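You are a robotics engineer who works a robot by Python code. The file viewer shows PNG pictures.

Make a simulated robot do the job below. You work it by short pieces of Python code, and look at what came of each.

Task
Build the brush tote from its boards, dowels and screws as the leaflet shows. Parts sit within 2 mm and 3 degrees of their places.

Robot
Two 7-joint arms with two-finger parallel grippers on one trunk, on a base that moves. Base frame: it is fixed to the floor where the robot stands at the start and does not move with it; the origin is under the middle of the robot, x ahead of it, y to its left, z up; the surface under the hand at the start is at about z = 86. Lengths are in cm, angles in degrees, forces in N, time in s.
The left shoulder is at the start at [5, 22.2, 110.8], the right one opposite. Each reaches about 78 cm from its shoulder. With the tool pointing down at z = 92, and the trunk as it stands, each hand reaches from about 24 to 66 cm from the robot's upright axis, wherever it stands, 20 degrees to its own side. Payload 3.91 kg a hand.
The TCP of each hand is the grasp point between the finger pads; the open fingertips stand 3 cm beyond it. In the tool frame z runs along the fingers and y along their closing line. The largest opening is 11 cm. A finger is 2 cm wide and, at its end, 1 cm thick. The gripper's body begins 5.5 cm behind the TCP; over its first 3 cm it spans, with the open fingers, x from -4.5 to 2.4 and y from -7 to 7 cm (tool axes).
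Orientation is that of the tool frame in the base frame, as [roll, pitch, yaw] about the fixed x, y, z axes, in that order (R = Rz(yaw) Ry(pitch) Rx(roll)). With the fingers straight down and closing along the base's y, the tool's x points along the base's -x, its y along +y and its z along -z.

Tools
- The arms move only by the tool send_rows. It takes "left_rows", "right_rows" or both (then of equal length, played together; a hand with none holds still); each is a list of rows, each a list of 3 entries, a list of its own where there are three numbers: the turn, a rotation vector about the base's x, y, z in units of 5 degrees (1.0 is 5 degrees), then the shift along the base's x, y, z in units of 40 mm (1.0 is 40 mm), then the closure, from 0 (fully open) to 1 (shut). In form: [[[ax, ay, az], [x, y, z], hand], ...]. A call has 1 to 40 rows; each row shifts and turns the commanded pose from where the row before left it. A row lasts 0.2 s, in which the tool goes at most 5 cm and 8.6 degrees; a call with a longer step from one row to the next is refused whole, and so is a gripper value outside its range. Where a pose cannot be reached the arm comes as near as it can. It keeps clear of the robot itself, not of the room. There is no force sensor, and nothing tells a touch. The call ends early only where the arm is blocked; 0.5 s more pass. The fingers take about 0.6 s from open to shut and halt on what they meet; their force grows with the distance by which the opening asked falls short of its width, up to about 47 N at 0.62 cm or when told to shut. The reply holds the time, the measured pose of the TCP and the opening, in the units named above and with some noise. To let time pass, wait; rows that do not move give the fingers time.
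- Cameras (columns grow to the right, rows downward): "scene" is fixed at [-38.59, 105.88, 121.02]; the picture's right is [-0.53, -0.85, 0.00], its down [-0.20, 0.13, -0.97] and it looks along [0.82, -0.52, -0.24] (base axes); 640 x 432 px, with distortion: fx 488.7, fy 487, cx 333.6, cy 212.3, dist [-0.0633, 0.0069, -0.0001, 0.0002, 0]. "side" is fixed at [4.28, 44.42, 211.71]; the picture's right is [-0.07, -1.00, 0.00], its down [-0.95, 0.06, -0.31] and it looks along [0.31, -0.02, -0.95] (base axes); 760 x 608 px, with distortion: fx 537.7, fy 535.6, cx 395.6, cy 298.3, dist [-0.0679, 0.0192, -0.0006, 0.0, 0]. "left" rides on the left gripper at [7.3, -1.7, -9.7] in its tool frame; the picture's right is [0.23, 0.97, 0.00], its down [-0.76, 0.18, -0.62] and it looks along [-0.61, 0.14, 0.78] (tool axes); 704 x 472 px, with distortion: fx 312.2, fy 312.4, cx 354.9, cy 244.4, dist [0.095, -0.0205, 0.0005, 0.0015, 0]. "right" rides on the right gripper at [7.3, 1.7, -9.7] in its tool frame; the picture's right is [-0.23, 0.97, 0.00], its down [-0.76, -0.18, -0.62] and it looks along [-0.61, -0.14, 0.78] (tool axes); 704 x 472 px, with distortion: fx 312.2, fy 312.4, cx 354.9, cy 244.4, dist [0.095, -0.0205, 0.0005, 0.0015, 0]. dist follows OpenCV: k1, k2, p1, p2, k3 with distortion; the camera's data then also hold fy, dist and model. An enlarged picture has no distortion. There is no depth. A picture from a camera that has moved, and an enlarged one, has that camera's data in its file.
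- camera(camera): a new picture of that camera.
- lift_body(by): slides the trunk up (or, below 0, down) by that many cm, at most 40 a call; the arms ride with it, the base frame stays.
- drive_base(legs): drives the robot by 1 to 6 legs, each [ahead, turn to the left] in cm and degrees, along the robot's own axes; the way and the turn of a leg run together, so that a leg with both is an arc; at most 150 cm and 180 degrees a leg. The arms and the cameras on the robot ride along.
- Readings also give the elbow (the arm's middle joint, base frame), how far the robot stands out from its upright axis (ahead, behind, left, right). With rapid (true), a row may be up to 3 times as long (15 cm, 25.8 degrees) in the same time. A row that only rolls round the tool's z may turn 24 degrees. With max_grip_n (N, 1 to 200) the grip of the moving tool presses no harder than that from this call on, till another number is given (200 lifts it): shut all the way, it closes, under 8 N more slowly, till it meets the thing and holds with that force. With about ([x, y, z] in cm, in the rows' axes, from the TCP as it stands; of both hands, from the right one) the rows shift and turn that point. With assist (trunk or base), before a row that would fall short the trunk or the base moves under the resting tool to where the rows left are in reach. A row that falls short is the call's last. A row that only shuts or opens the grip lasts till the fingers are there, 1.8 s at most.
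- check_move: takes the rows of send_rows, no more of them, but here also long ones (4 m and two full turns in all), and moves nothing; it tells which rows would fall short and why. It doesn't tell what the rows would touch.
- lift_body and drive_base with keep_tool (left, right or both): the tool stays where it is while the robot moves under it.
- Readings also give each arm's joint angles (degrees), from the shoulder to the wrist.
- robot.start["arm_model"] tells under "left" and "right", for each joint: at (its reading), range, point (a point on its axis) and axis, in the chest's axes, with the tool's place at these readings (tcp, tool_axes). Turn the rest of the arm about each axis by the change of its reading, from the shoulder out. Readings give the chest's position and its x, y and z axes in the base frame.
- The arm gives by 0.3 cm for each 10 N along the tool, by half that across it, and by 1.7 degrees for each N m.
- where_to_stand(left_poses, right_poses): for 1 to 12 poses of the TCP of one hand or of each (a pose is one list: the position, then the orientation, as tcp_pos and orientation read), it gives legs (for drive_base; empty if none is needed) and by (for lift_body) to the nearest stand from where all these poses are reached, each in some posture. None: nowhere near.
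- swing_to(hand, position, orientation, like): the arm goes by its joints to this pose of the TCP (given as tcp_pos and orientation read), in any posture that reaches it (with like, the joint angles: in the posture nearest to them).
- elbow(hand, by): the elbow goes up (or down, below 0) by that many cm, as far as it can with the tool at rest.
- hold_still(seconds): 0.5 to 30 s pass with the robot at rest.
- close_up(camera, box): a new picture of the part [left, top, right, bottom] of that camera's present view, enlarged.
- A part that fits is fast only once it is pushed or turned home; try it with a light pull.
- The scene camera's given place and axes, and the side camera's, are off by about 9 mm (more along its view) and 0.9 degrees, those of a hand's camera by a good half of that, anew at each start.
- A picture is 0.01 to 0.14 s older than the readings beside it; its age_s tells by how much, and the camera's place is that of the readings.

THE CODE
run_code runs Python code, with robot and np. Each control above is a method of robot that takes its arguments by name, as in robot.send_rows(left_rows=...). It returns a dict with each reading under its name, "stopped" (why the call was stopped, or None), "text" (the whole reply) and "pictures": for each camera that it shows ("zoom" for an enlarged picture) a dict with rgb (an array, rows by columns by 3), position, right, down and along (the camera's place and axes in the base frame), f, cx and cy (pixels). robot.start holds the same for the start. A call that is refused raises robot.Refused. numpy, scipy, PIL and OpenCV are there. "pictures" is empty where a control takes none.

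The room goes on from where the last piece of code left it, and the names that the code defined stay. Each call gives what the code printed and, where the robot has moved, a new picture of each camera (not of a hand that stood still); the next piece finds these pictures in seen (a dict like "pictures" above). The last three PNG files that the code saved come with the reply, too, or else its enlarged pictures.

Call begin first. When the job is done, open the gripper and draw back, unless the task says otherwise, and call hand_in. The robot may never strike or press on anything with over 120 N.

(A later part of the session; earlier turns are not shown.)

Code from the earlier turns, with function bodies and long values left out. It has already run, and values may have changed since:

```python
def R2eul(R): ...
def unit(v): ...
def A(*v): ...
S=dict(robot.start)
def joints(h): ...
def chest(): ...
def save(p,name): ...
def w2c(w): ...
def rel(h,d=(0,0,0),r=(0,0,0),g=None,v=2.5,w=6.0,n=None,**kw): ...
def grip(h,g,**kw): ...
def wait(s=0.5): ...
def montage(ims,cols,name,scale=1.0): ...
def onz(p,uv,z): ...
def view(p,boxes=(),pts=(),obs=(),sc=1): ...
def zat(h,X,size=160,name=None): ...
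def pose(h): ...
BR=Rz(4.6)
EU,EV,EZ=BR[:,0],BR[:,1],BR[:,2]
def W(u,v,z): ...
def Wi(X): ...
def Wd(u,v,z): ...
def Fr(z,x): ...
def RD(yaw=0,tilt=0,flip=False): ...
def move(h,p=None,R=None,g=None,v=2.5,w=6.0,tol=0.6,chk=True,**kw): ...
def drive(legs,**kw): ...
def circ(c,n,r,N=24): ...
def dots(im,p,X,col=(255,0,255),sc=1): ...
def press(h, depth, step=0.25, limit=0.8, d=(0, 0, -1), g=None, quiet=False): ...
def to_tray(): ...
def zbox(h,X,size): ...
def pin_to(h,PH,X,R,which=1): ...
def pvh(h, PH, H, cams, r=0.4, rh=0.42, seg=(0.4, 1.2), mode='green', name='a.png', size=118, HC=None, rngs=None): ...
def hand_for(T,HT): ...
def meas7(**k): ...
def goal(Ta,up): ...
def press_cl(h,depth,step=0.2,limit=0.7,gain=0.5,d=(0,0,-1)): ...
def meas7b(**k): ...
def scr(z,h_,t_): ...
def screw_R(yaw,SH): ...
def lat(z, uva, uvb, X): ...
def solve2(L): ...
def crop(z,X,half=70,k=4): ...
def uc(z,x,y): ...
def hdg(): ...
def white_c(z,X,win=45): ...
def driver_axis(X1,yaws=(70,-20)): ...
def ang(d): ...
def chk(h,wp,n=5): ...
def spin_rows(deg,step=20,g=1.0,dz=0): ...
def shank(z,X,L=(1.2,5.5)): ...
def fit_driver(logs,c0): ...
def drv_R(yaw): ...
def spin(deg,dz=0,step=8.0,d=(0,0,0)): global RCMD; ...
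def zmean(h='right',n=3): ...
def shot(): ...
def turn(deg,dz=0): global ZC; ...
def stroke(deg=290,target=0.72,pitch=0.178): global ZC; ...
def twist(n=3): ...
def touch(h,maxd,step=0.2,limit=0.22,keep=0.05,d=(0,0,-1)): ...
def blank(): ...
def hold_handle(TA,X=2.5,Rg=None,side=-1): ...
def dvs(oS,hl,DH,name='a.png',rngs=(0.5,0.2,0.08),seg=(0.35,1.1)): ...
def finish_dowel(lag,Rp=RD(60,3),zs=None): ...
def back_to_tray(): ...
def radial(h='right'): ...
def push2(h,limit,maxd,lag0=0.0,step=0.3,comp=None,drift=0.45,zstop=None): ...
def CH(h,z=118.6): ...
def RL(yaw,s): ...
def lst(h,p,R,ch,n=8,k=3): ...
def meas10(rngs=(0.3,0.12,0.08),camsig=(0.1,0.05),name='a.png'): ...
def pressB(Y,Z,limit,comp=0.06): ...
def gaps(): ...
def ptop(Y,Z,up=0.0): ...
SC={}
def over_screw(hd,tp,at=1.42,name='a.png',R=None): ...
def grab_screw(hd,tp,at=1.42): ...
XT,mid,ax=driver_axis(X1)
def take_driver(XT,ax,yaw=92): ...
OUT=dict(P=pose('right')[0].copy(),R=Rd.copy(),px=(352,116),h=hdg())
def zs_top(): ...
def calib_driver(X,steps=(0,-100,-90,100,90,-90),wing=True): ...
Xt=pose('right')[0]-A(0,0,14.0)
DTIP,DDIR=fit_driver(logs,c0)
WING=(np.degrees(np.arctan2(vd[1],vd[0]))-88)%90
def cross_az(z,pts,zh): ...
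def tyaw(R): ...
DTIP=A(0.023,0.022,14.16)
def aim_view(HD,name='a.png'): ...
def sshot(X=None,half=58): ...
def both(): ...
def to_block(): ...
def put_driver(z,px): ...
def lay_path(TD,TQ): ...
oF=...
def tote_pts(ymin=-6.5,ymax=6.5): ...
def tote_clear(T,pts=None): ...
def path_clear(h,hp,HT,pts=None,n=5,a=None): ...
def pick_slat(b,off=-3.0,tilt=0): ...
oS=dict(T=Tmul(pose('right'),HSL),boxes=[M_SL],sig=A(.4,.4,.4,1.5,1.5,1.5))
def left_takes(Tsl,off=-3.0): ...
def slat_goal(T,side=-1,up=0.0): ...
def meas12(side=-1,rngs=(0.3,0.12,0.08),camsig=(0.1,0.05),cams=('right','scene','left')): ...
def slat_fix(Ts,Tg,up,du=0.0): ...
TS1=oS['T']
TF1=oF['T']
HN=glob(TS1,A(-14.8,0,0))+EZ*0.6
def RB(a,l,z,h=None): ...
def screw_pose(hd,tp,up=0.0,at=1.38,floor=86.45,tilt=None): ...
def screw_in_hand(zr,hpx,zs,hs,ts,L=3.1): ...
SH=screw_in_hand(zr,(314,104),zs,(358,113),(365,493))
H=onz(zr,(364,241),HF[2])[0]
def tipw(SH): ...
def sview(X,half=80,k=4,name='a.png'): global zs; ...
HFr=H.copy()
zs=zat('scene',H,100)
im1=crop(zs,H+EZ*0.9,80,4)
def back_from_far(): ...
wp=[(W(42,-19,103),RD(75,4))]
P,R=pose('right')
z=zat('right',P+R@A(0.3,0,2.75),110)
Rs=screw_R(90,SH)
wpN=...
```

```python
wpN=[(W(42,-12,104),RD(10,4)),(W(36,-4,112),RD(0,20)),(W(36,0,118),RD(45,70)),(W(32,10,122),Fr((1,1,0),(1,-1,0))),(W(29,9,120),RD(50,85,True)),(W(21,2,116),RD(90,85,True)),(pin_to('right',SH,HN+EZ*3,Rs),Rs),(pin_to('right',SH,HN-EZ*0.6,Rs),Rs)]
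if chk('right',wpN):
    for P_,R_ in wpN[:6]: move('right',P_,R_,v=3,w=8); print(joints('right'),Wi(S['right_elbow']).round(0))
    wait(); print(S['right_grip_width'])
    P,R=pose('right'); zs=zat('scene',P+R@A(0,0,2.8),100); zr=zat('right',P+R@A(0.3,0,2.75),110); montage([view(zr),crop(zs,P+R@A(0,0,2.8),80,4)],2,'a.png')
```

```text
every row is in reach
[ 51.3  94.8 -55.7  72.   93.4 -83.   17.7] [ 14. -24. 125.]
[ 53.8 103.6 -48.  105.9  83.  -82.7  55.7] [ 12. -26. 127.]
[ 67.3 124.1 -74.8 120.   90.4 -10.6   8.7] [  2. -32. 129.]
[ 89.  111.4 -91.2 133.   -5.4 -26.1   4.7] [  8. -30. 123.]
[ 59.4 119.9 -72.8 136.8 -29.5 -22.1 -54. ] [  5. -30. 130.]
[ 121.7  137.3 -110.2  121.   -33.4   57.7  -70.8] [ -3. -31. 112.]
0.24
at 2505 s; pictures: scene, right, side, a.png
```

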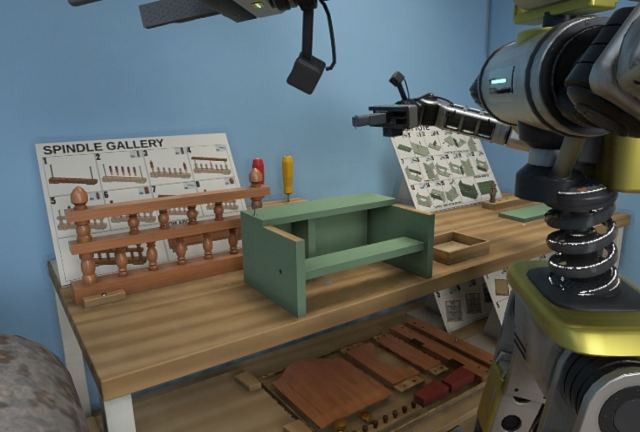

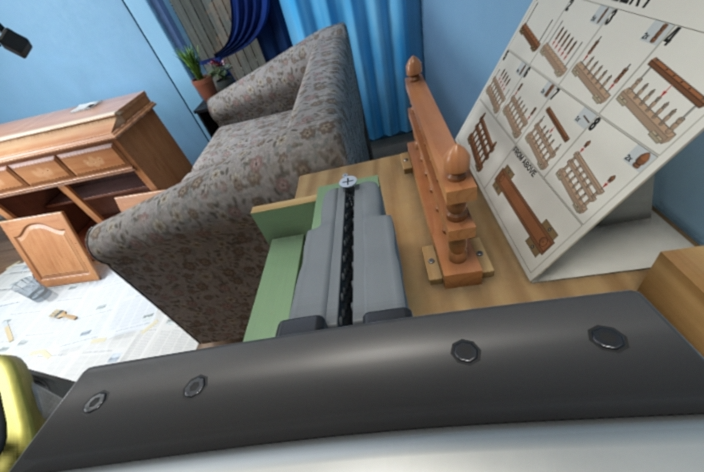

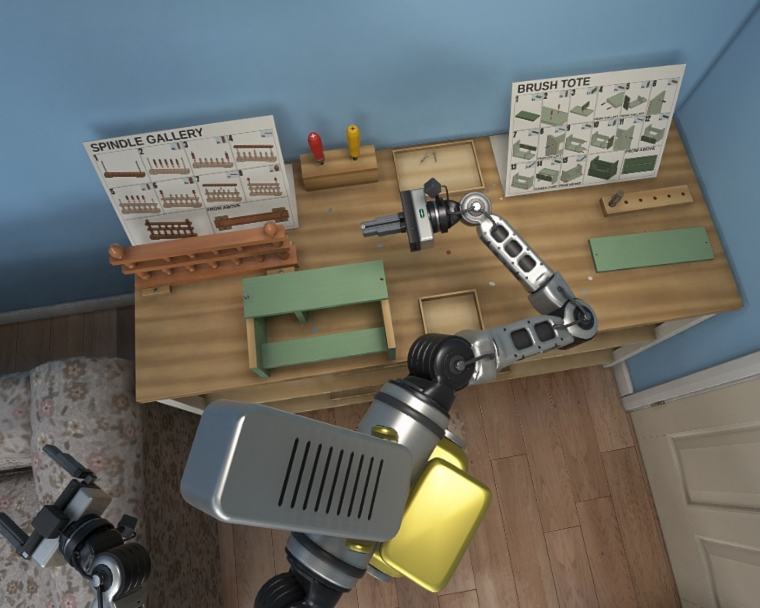

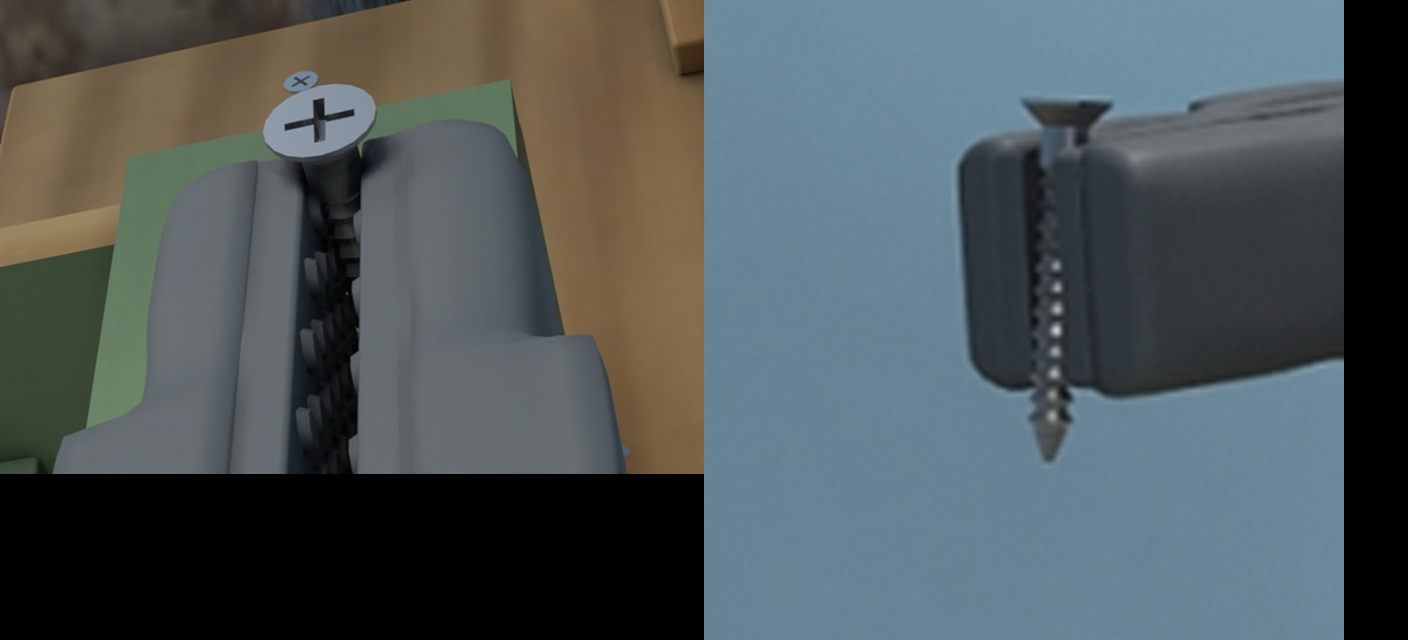

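```python
SH=screw_in_hand(zr,(320,121),zs,(363,102),(344,461)); Rs=screw_R(90,SH)
side=-EU
wp=[(pin_to('right',SH,HN+EZ*8+side*1,Rs),Rs),(pin_to('right',SH,HN+EZ*3+side*2.3,Rs),Rs)]
if chk('right',wp):
    for P_,R_ in wp: move('right',P_,R_,v=1.5,w=5); print(joints('right'),Wi(S['right_elbow']).round(0))
    wait(); zr=zat('right',HN,90); im=view(zr); dots(im,zr,circ(HN,EZ,0.43)); save(im,'a.png')
```

```text
head [ 1.29 -0.    2.65] dir [-0.989 -0.     0.15 ] len 3.03
every row is in reach
[ 101.8  146.6 -113.6  127.8  -23.8   55.4  -92.8] [-10. -34. 118.]
[  95.7  142.2 -125.9  124.7  -15.8   51.3 -113. ] [ -8. -34. 120.]
at 2509 s; pictures: scene, right, side, a.png
```

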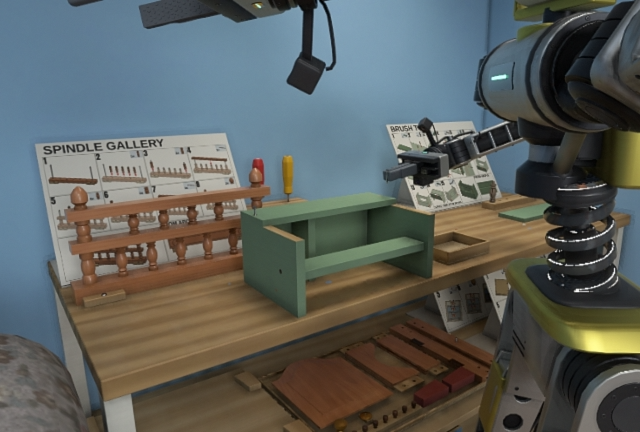

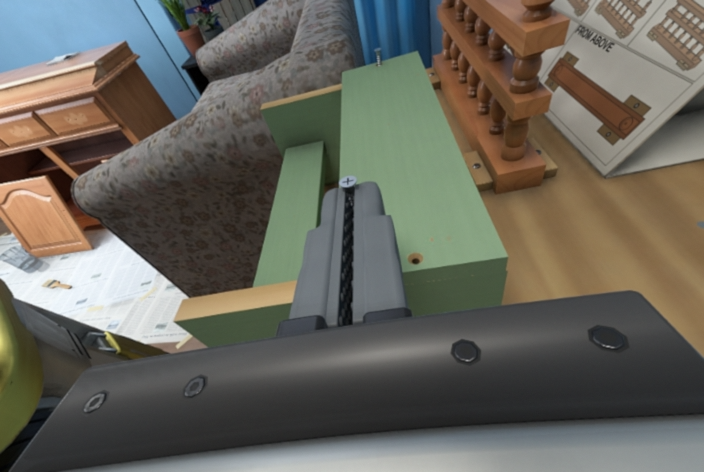

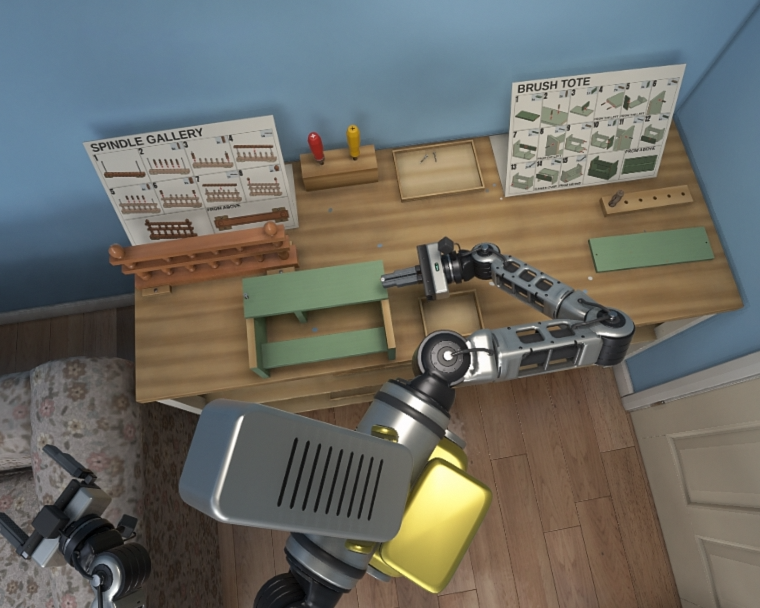

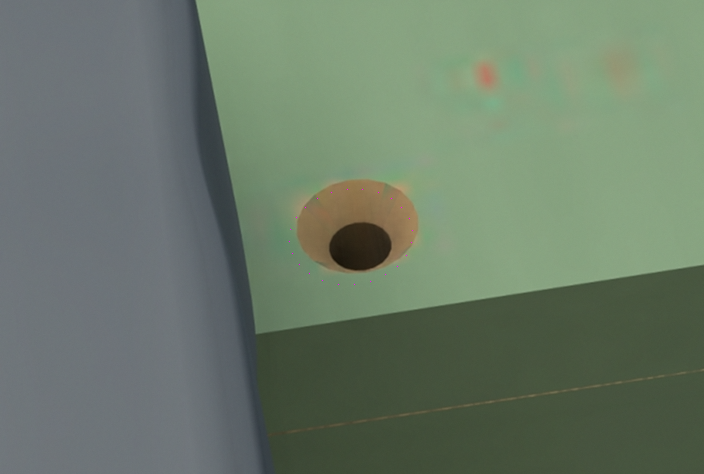

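```python
H=onz(zr,(357.5,225.5),HN[2])[0]; print(Wi(H),Wi(HN))
move('right',pin_to('right',SH,H+EZ*2.5,Rs),Rs,v=1); move('right',pin_to('right',SH,H+EZ*0.6,Rs),Rs,v=0.8); wait()
print(Wi(tipw(SH)),joints('right'))
zs=zat('scene',H,100); save(crop(zs,H+EZ*0.5,70,5),'a.png')
```

```text
[ 15.953   2.264 100.1  ] [ 15.889   2.185 100.1  ]
[ 15.835   2.165 100.692] [  94.   134.4 -128.7  118.5   -8.6   50.5 -120.9]
at 2512 s; pictures: scene, right, side, a.png
```

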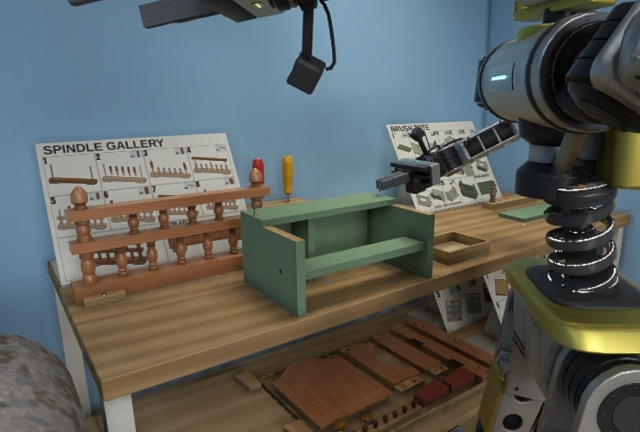

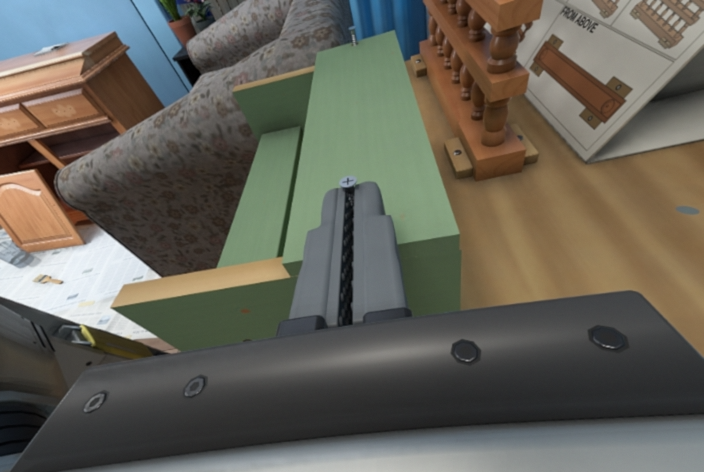

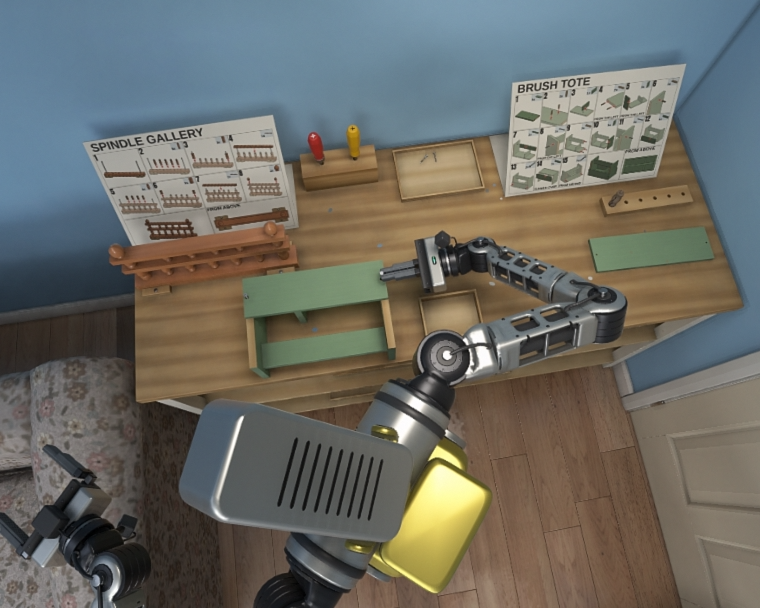

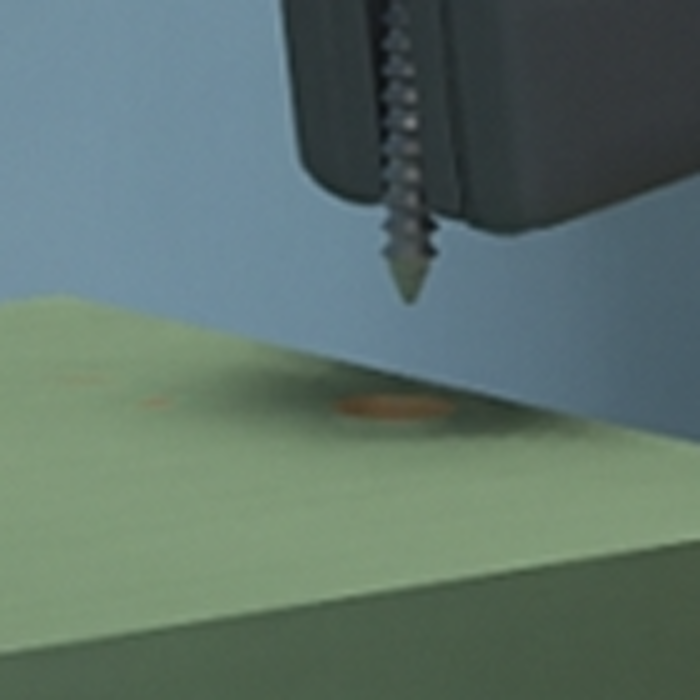

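```python
print(lat(zs,uc(zs,409,304),uc(zs,396,407),H))
rel('right',Wd(0.10,0.04,-0.35),n=2); wait(); print(Wi(tipw(SH))-Wi(H))
zs=zat('scene',H,100); im0=crop(zs,H+EZ*0.5,70,5)
press('right',0.85,step=0.21,limit=0.15); wait()
print(Wi(tipw(SH))-Wi(H))
zs=zat('scene',H,100); montage([im0,crop(zs,H+EZ*0.5,70,5)],2,'a.png')
```

```text
(array([ 0.604,  0.797, -0.   ]), np.float64(-0.07876607310956432), np.float64(0.7215655086356776))
[-0.103  0.049  0.162]
press (sent,lag): [(0.21, -0.01), (0.42, 0.02), (0.63, 0.03), (0.84, 0.01), (0.85, 0.01)] side [ 0.15 -0.06  0.  ]
[ 0.04  -0.023 -0.678]
at 2516 s; pictures: scene, right, side, a.png
```

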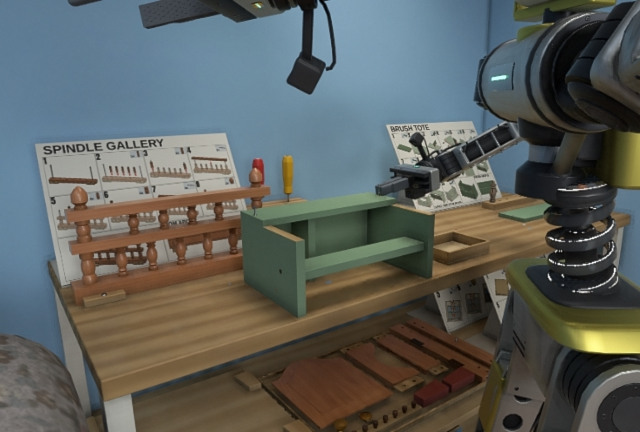

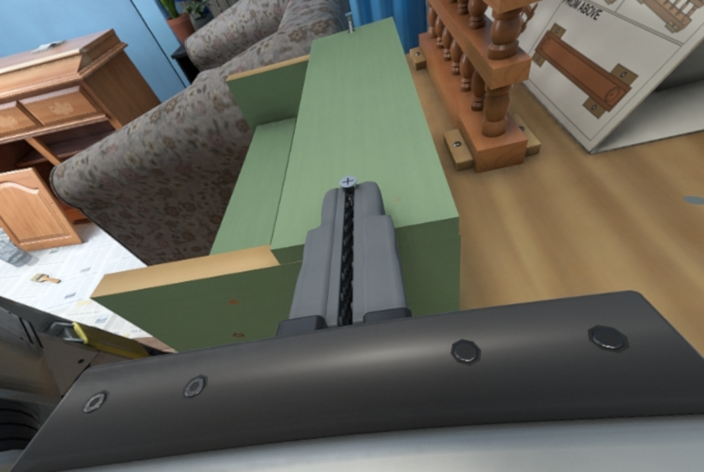

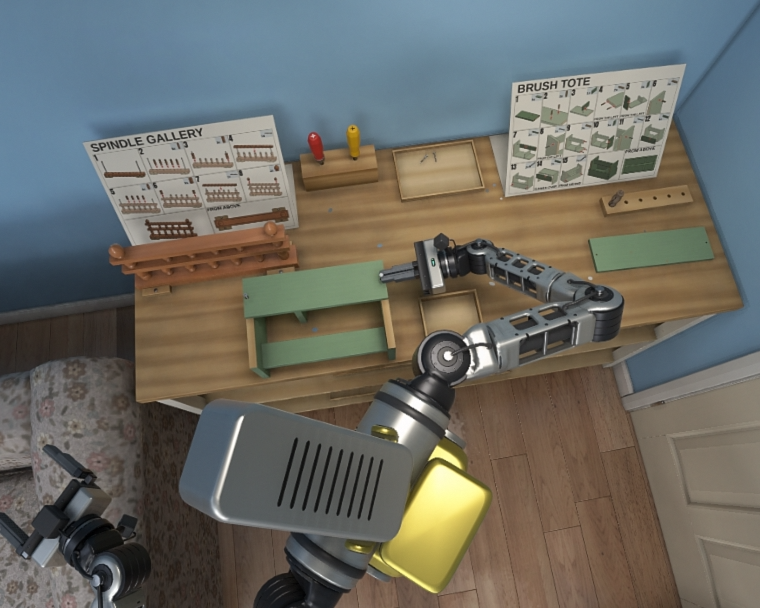

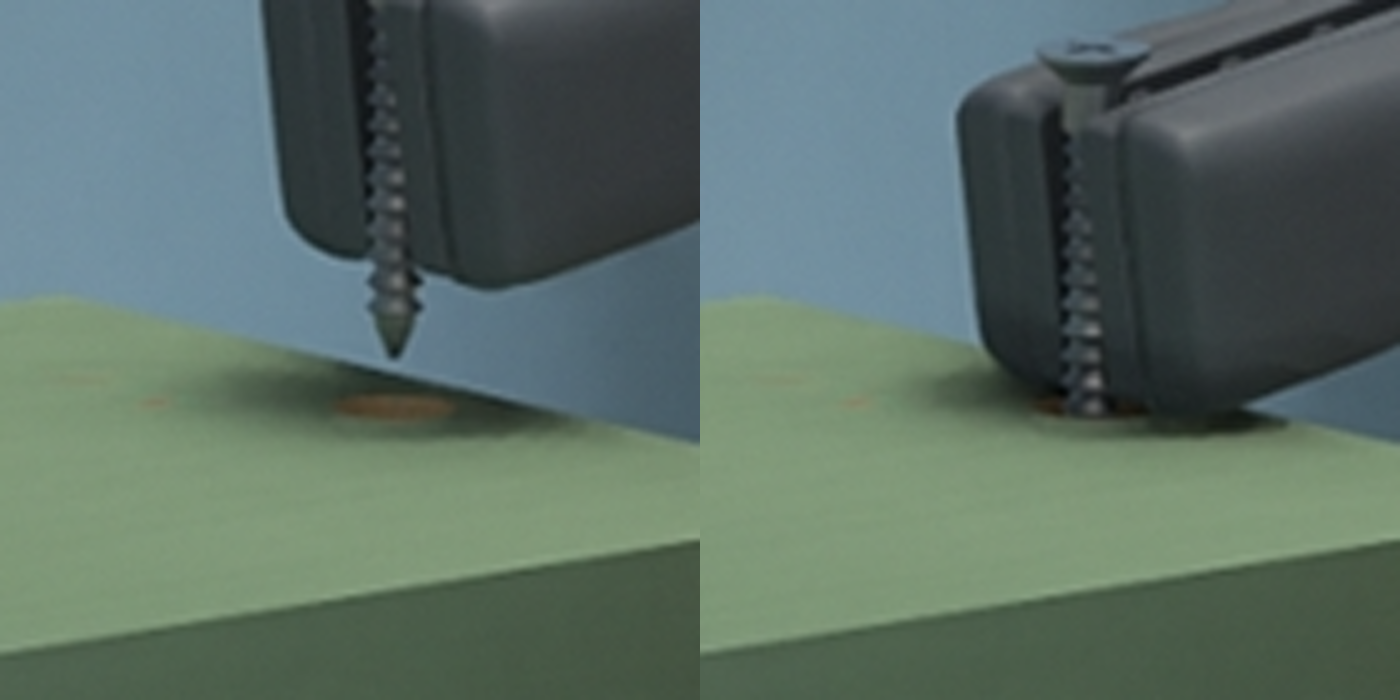

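```python
HNr=H.copy()
for w_ in (0.6,1.6): grip('right',w2c(w_)); wait()
rel('right',(0,0,3),v=0.8); grip('right',w2c(9)); rel('right',Wd(1,-6,3),v=1.5); wait()
zs=zat('scene',H,100); im1=crop(zs,H+EZ*0.9,70,5); zr=zat('right',H+EZ*0.8,90)
Ts,Tg=meas12(cams=('right','scene')); montage([im1,view(zr)],2,'b.png')
```

```text
jfit edges 831 pins 0 holes 0 med 0.008 inl 0.96
near  off [-0.067 -0.031  0.077] turn [-0.08 -0.13 -0.09]
far   off [-0.02  -0.031  0.037] turn [-0.08 -0.13 -0.09]
at 2522 s; pictures: scene, right, side, a.png, b.png
```

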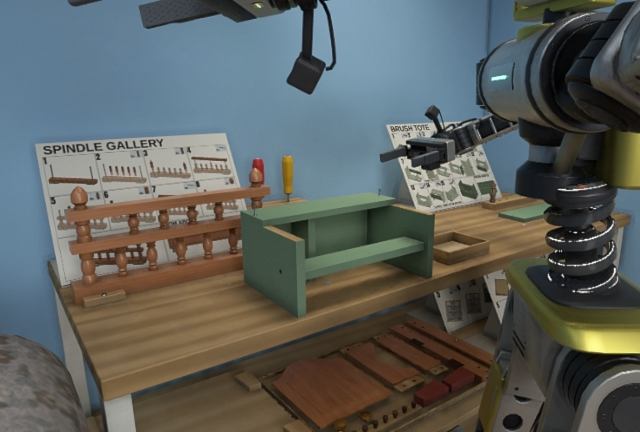

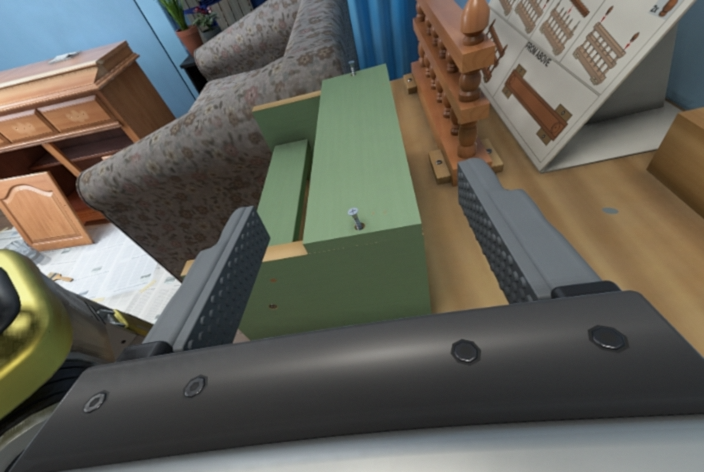

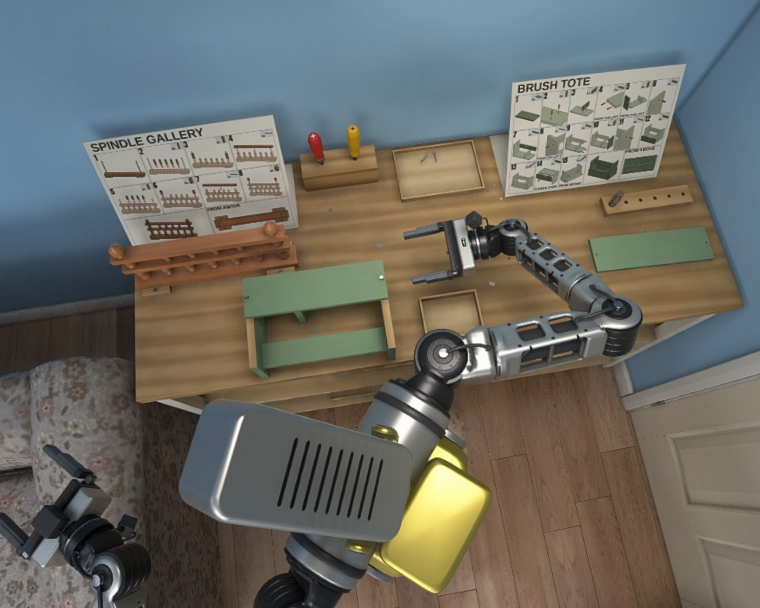

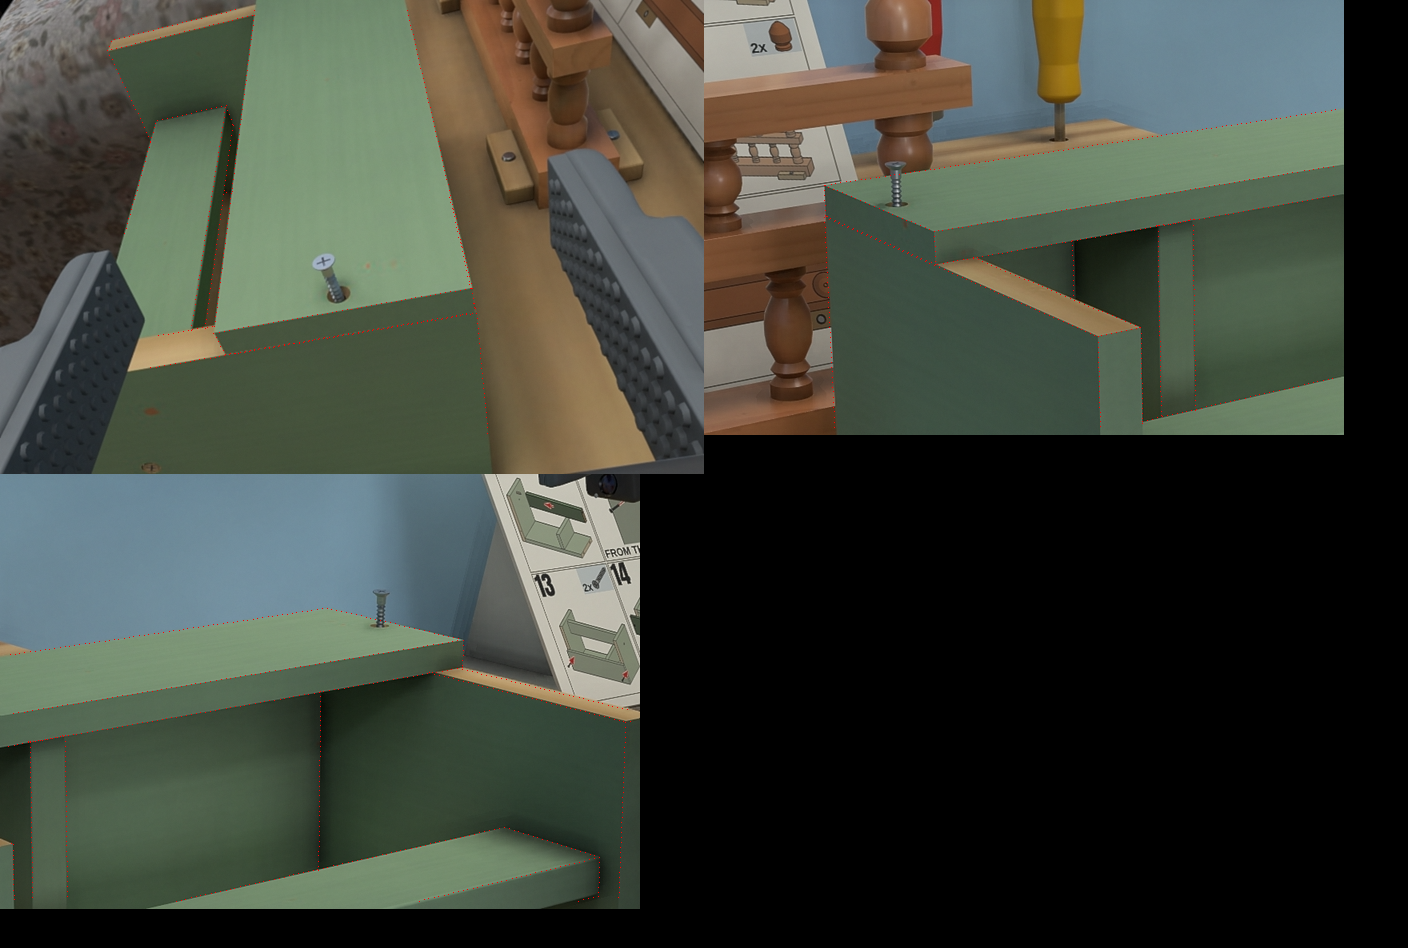

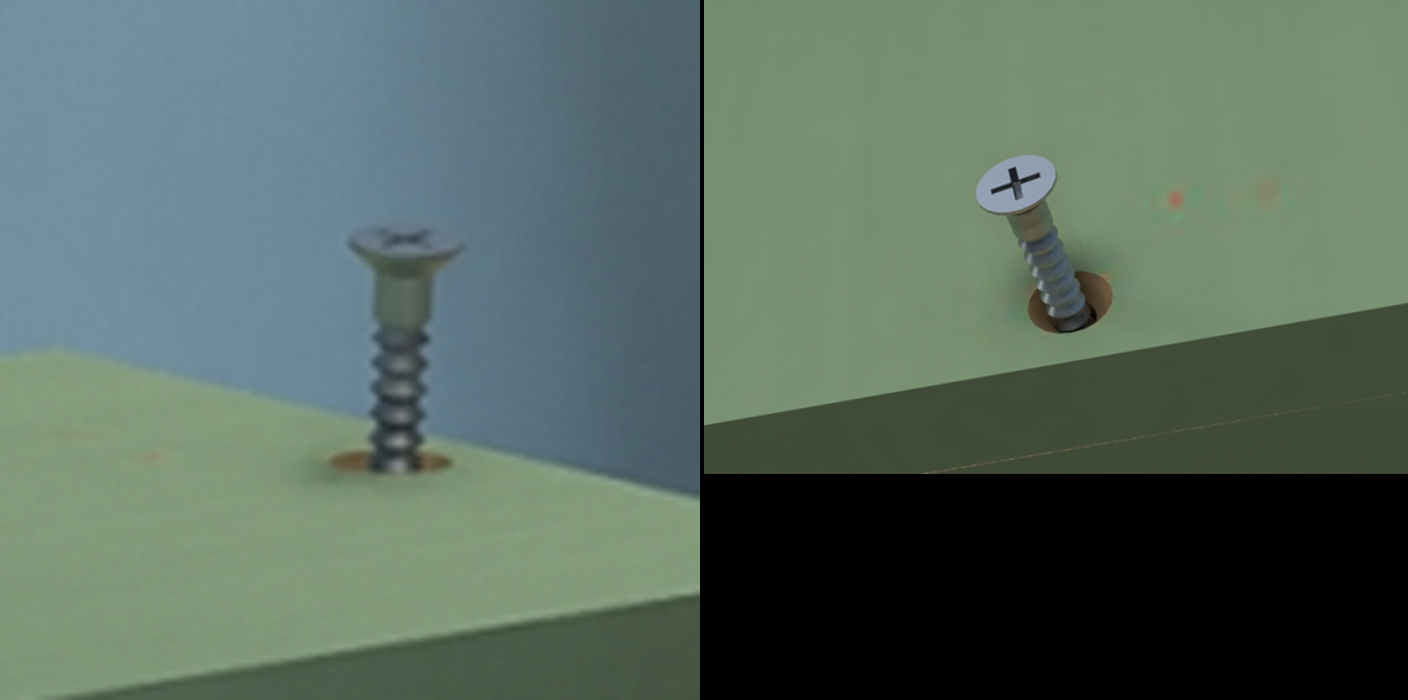

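```python
def back_from_near():
    wp=[(W(21,0,116),RD(90,85,True)),(W(29,9,120),RD(50,85,True)),(W(32,10,122),Fr((1,1,0),(1,-1,0))),(W(36,0,118),RD(45,70)),(W(34,-14,113),RD(30,15))]
    assert chk('right',wp)
    for P_,R_ in wp: move('right',P_,R_,v=3,w=8)
back_from_near(); print(joints('right'))
```

```text
every row is in reach
[ 119.6  113.4  -91.7   99.9   81.1 -102.     3.7]
at 2534 s; pictures: scene, right, side
```

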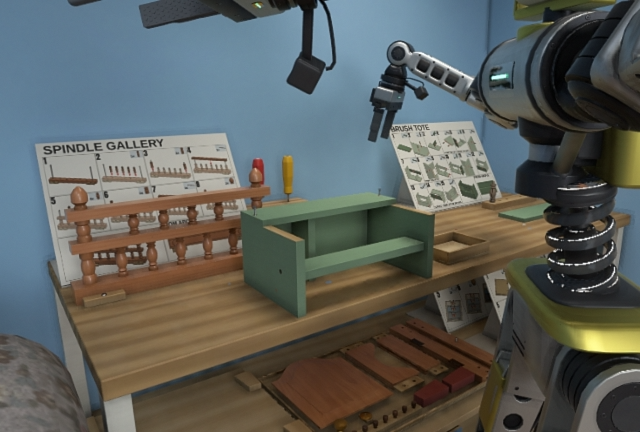

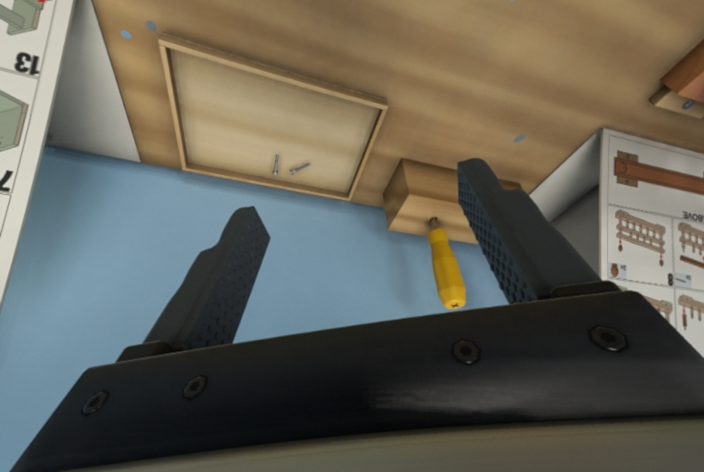

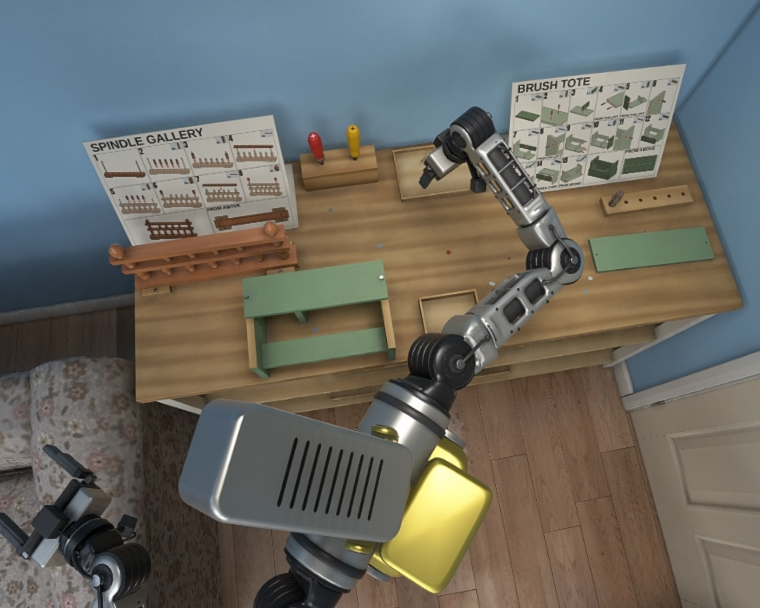

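```python
print(Wi(OUT['P']),R2eul(BR.T@OUT['R']),WING,DTIP,DDIR,Wi(Xt))
```

```text
[ 51.22   12.579 108.541] [-177.919   -0.663  -88.012] 62.93159959489063 [ 0.023  0.022 14.16 ] [-0.008  0.001  1.   ] [ 14.961  28.786 120.187]
at 2534 s; pictures: none, as the robot has not moved
```

```python
def go_driver():
    global XT,mid,ax
    move('right',W(28,-26,113),RD(35,5),g=w2c(5),v=3,w=8); wait()
    drive([[0,80-hdg()]]); print(Wi(pose('right')[0]),joints('right'),chest()[0])
    wp=[(W(44,8,114),RD(70,0)),(W(51.3,12.5,109.8),RD(70,0)),(W(51.3,12.5,109.8),RD(-20,0))]
    assert chk('right',wp)
    move('right',*wp[0],v=2.5,w=8)
    XT,mid,ax=driver_axis(W(51.3,12.5,105.65))
go_driver()
```

```text
robot [-28.6   6.  123.3] 80.0 None
[ 36.518   6.929 112.937] [ 85.6 128.2 -72.9  95.2  95.3 -98.7 -17.1] [ -0.05  43.66 123.33]
every row is in reach
  r 1.541 off -0.116 tilt 2.79 score 4.6
  r 1.549 off 0.244 tilt -0.08 score 5.5
  top [ 51.39  12.76 105.58] [0.007 0.007] mid [ 51.51  12.65 101.88] axis [-0.042  0.025  0.999]
at 2545 s; pictures: scene, right, left, side, a.png
```

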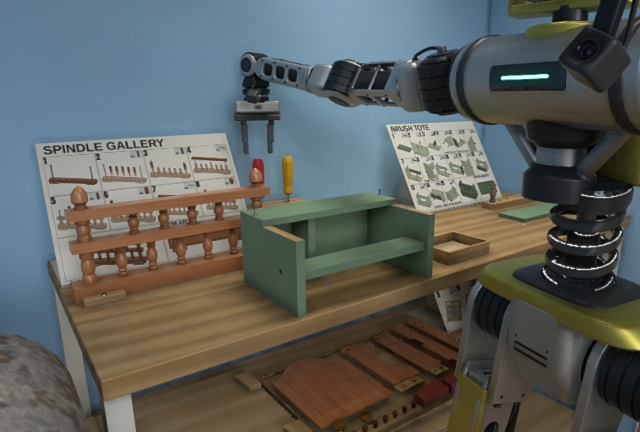

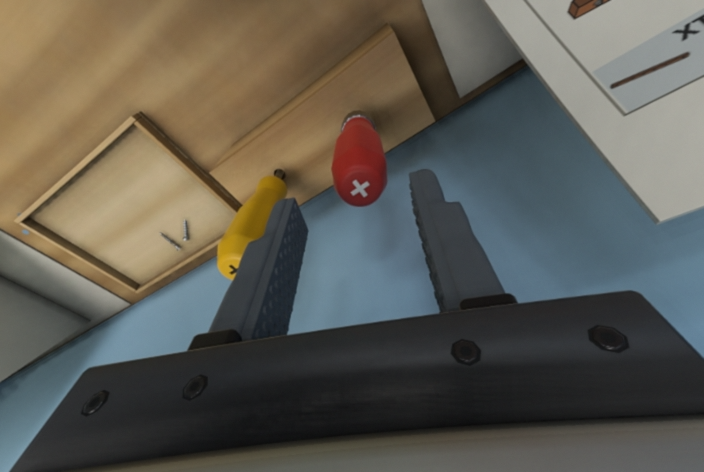

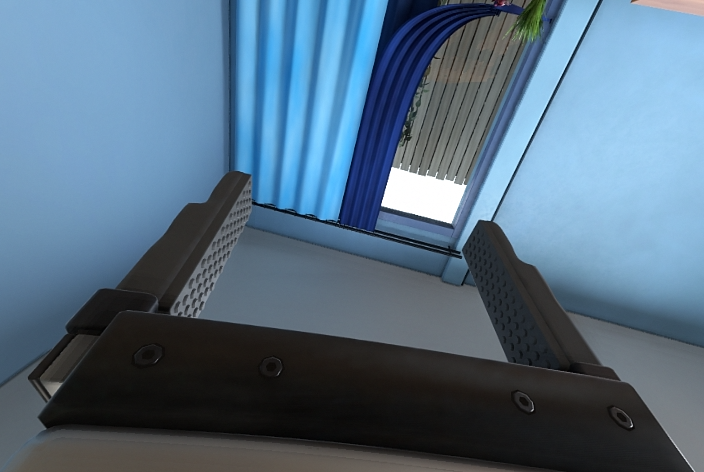

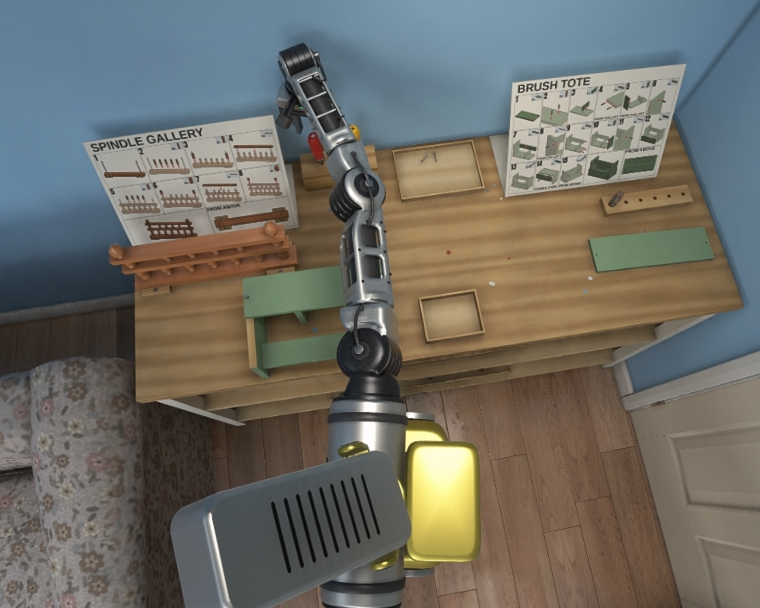

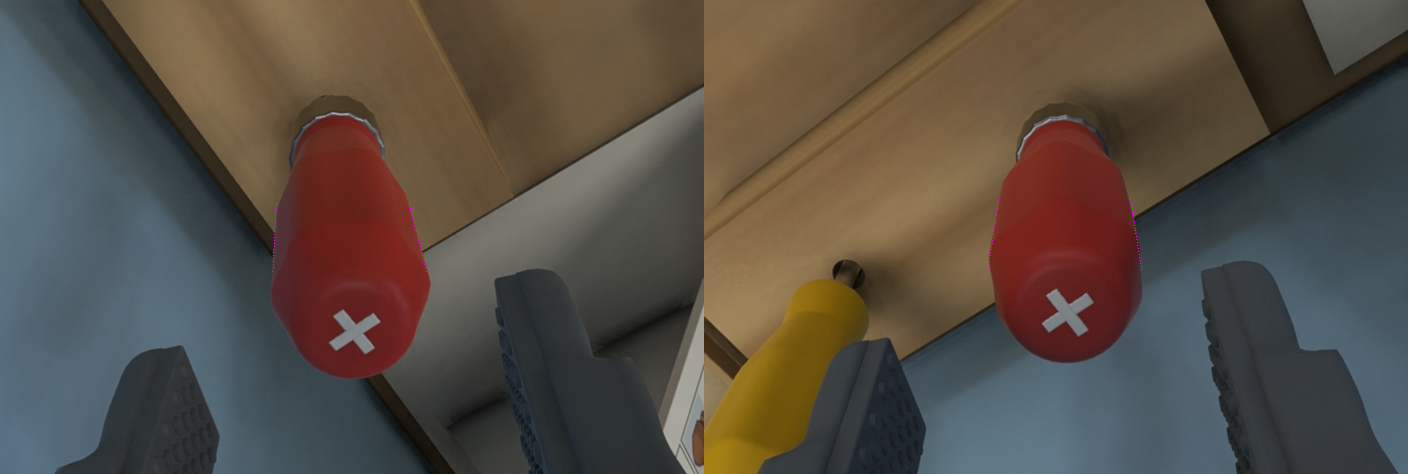

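```python
ax=unit(ax+unit(XT-mid)); print(BR.T@ax)
Rd=take_driver(XT,ax); OUT=dict(P=pose('right')[0].copy(),R=Rd.copy())
```

```text
[-0.038  0.027  0.999]
width 2.67
right uvz [ 51.14  12.69 108.5 ] z [ 0.038 -0.028 -0.999] x [ 0.032 -0.999  0.03 ] w 2.67 q [ 60.  91. -48.  37.  79. -96. -67.] elb [ 24.   3. 124.]
at 2557 s; pictures: scene, right, side, a.png
```

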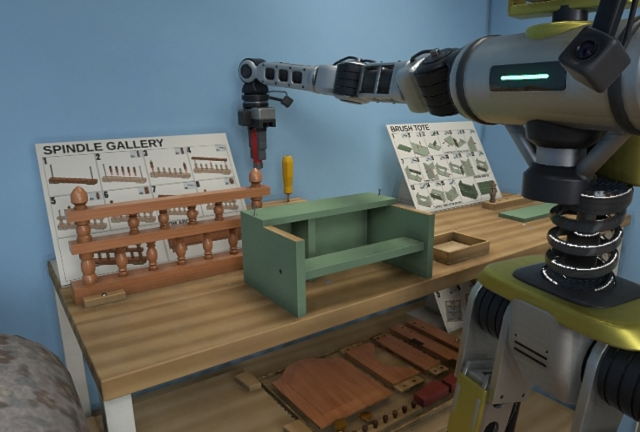

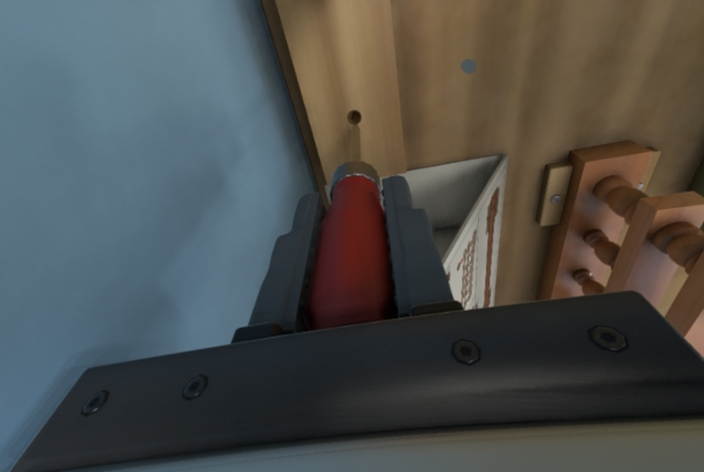

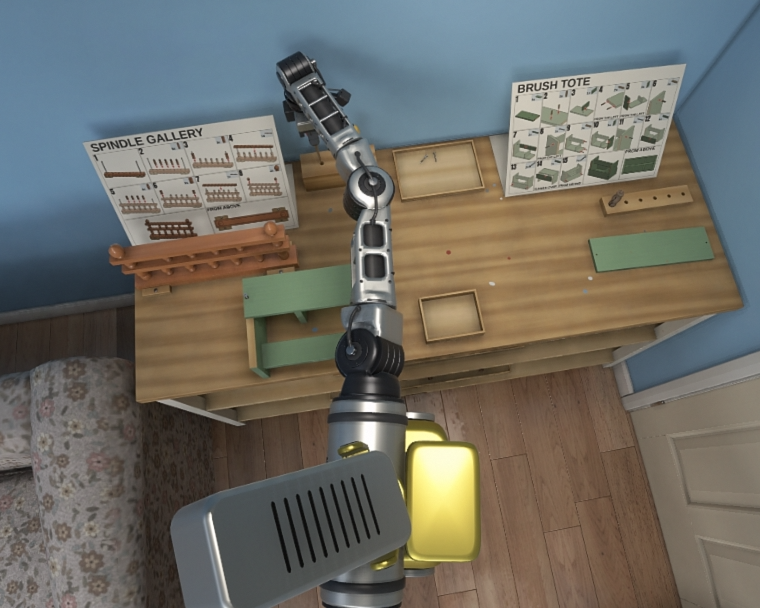

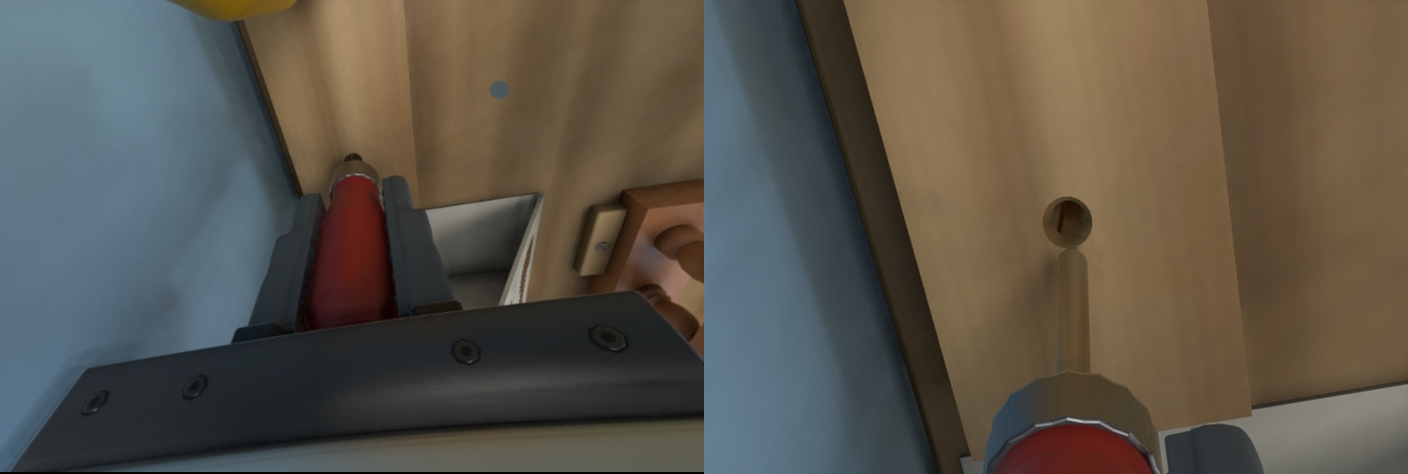

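```python
move('right',W(44,11,110.5),RD(85,3),v=2.5,w=6); move('right',W(36,6,112),RD(70,3),v=2.5,w=6); wait()
drive([[0,35-hdg()]]); print(Wi(pose('right')[0]),joints('right'))
for hd_ in (20,35,48):
    for nm,H_ in (('near',HNr),('far',HFr)):
        print(hd_,nm,lst('right',H_+EZ*15.5,RD(30,0),CH(hd_,123),n=8,k=2))
```

```text
robot [-28.6   6.  123.3] 35.1 None
[ 17.357 -39.394 112.089] [ 64.8 132.9 -72.2  95.5 108.1 -84.8 -25.6]
20 near [(22, [117, 47, -101, 108, 110, -93, 50], [9, -26, 133]), (22, [117, 47, -101, 108, -70, 93, -130], [9, -26, 132])]
20 far [(8, [106, -15, -94, 38, 106, -97, 43], [6, 5, 131]), (8, [107, -15, -96, 38, -72, 96, -137], [6, 5, 131])]
35 near [(14, [120, 70, -100, 121, 108, -101, 57], [13, -26, 129]), (14, [119, 70, -99, 121, -72, 101, -123], [13, -26, 129])]
35 far [(23, [111, 12, -102, 67, -68, 92, -122], [13, 3, 133]), (21, [109, 12, -99, 67, 109, -93, 59], [14, 3, 132])]
48 near [(13, [24, 117, -10, 130, -61, 86, -131], [9, -26, 136]), (13, [23, 118, -11, 130, 119, -85, 48], [8, -26, 136])]
48 far [(23, [114, 33, -104, 84, -70, 92, -113], [18, 3, 133]), (22, [113, 33, -102, 84, 109, -93, 68], [18, 3, 133])]
at 2563 s; pictures: scene, right, left, side
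```

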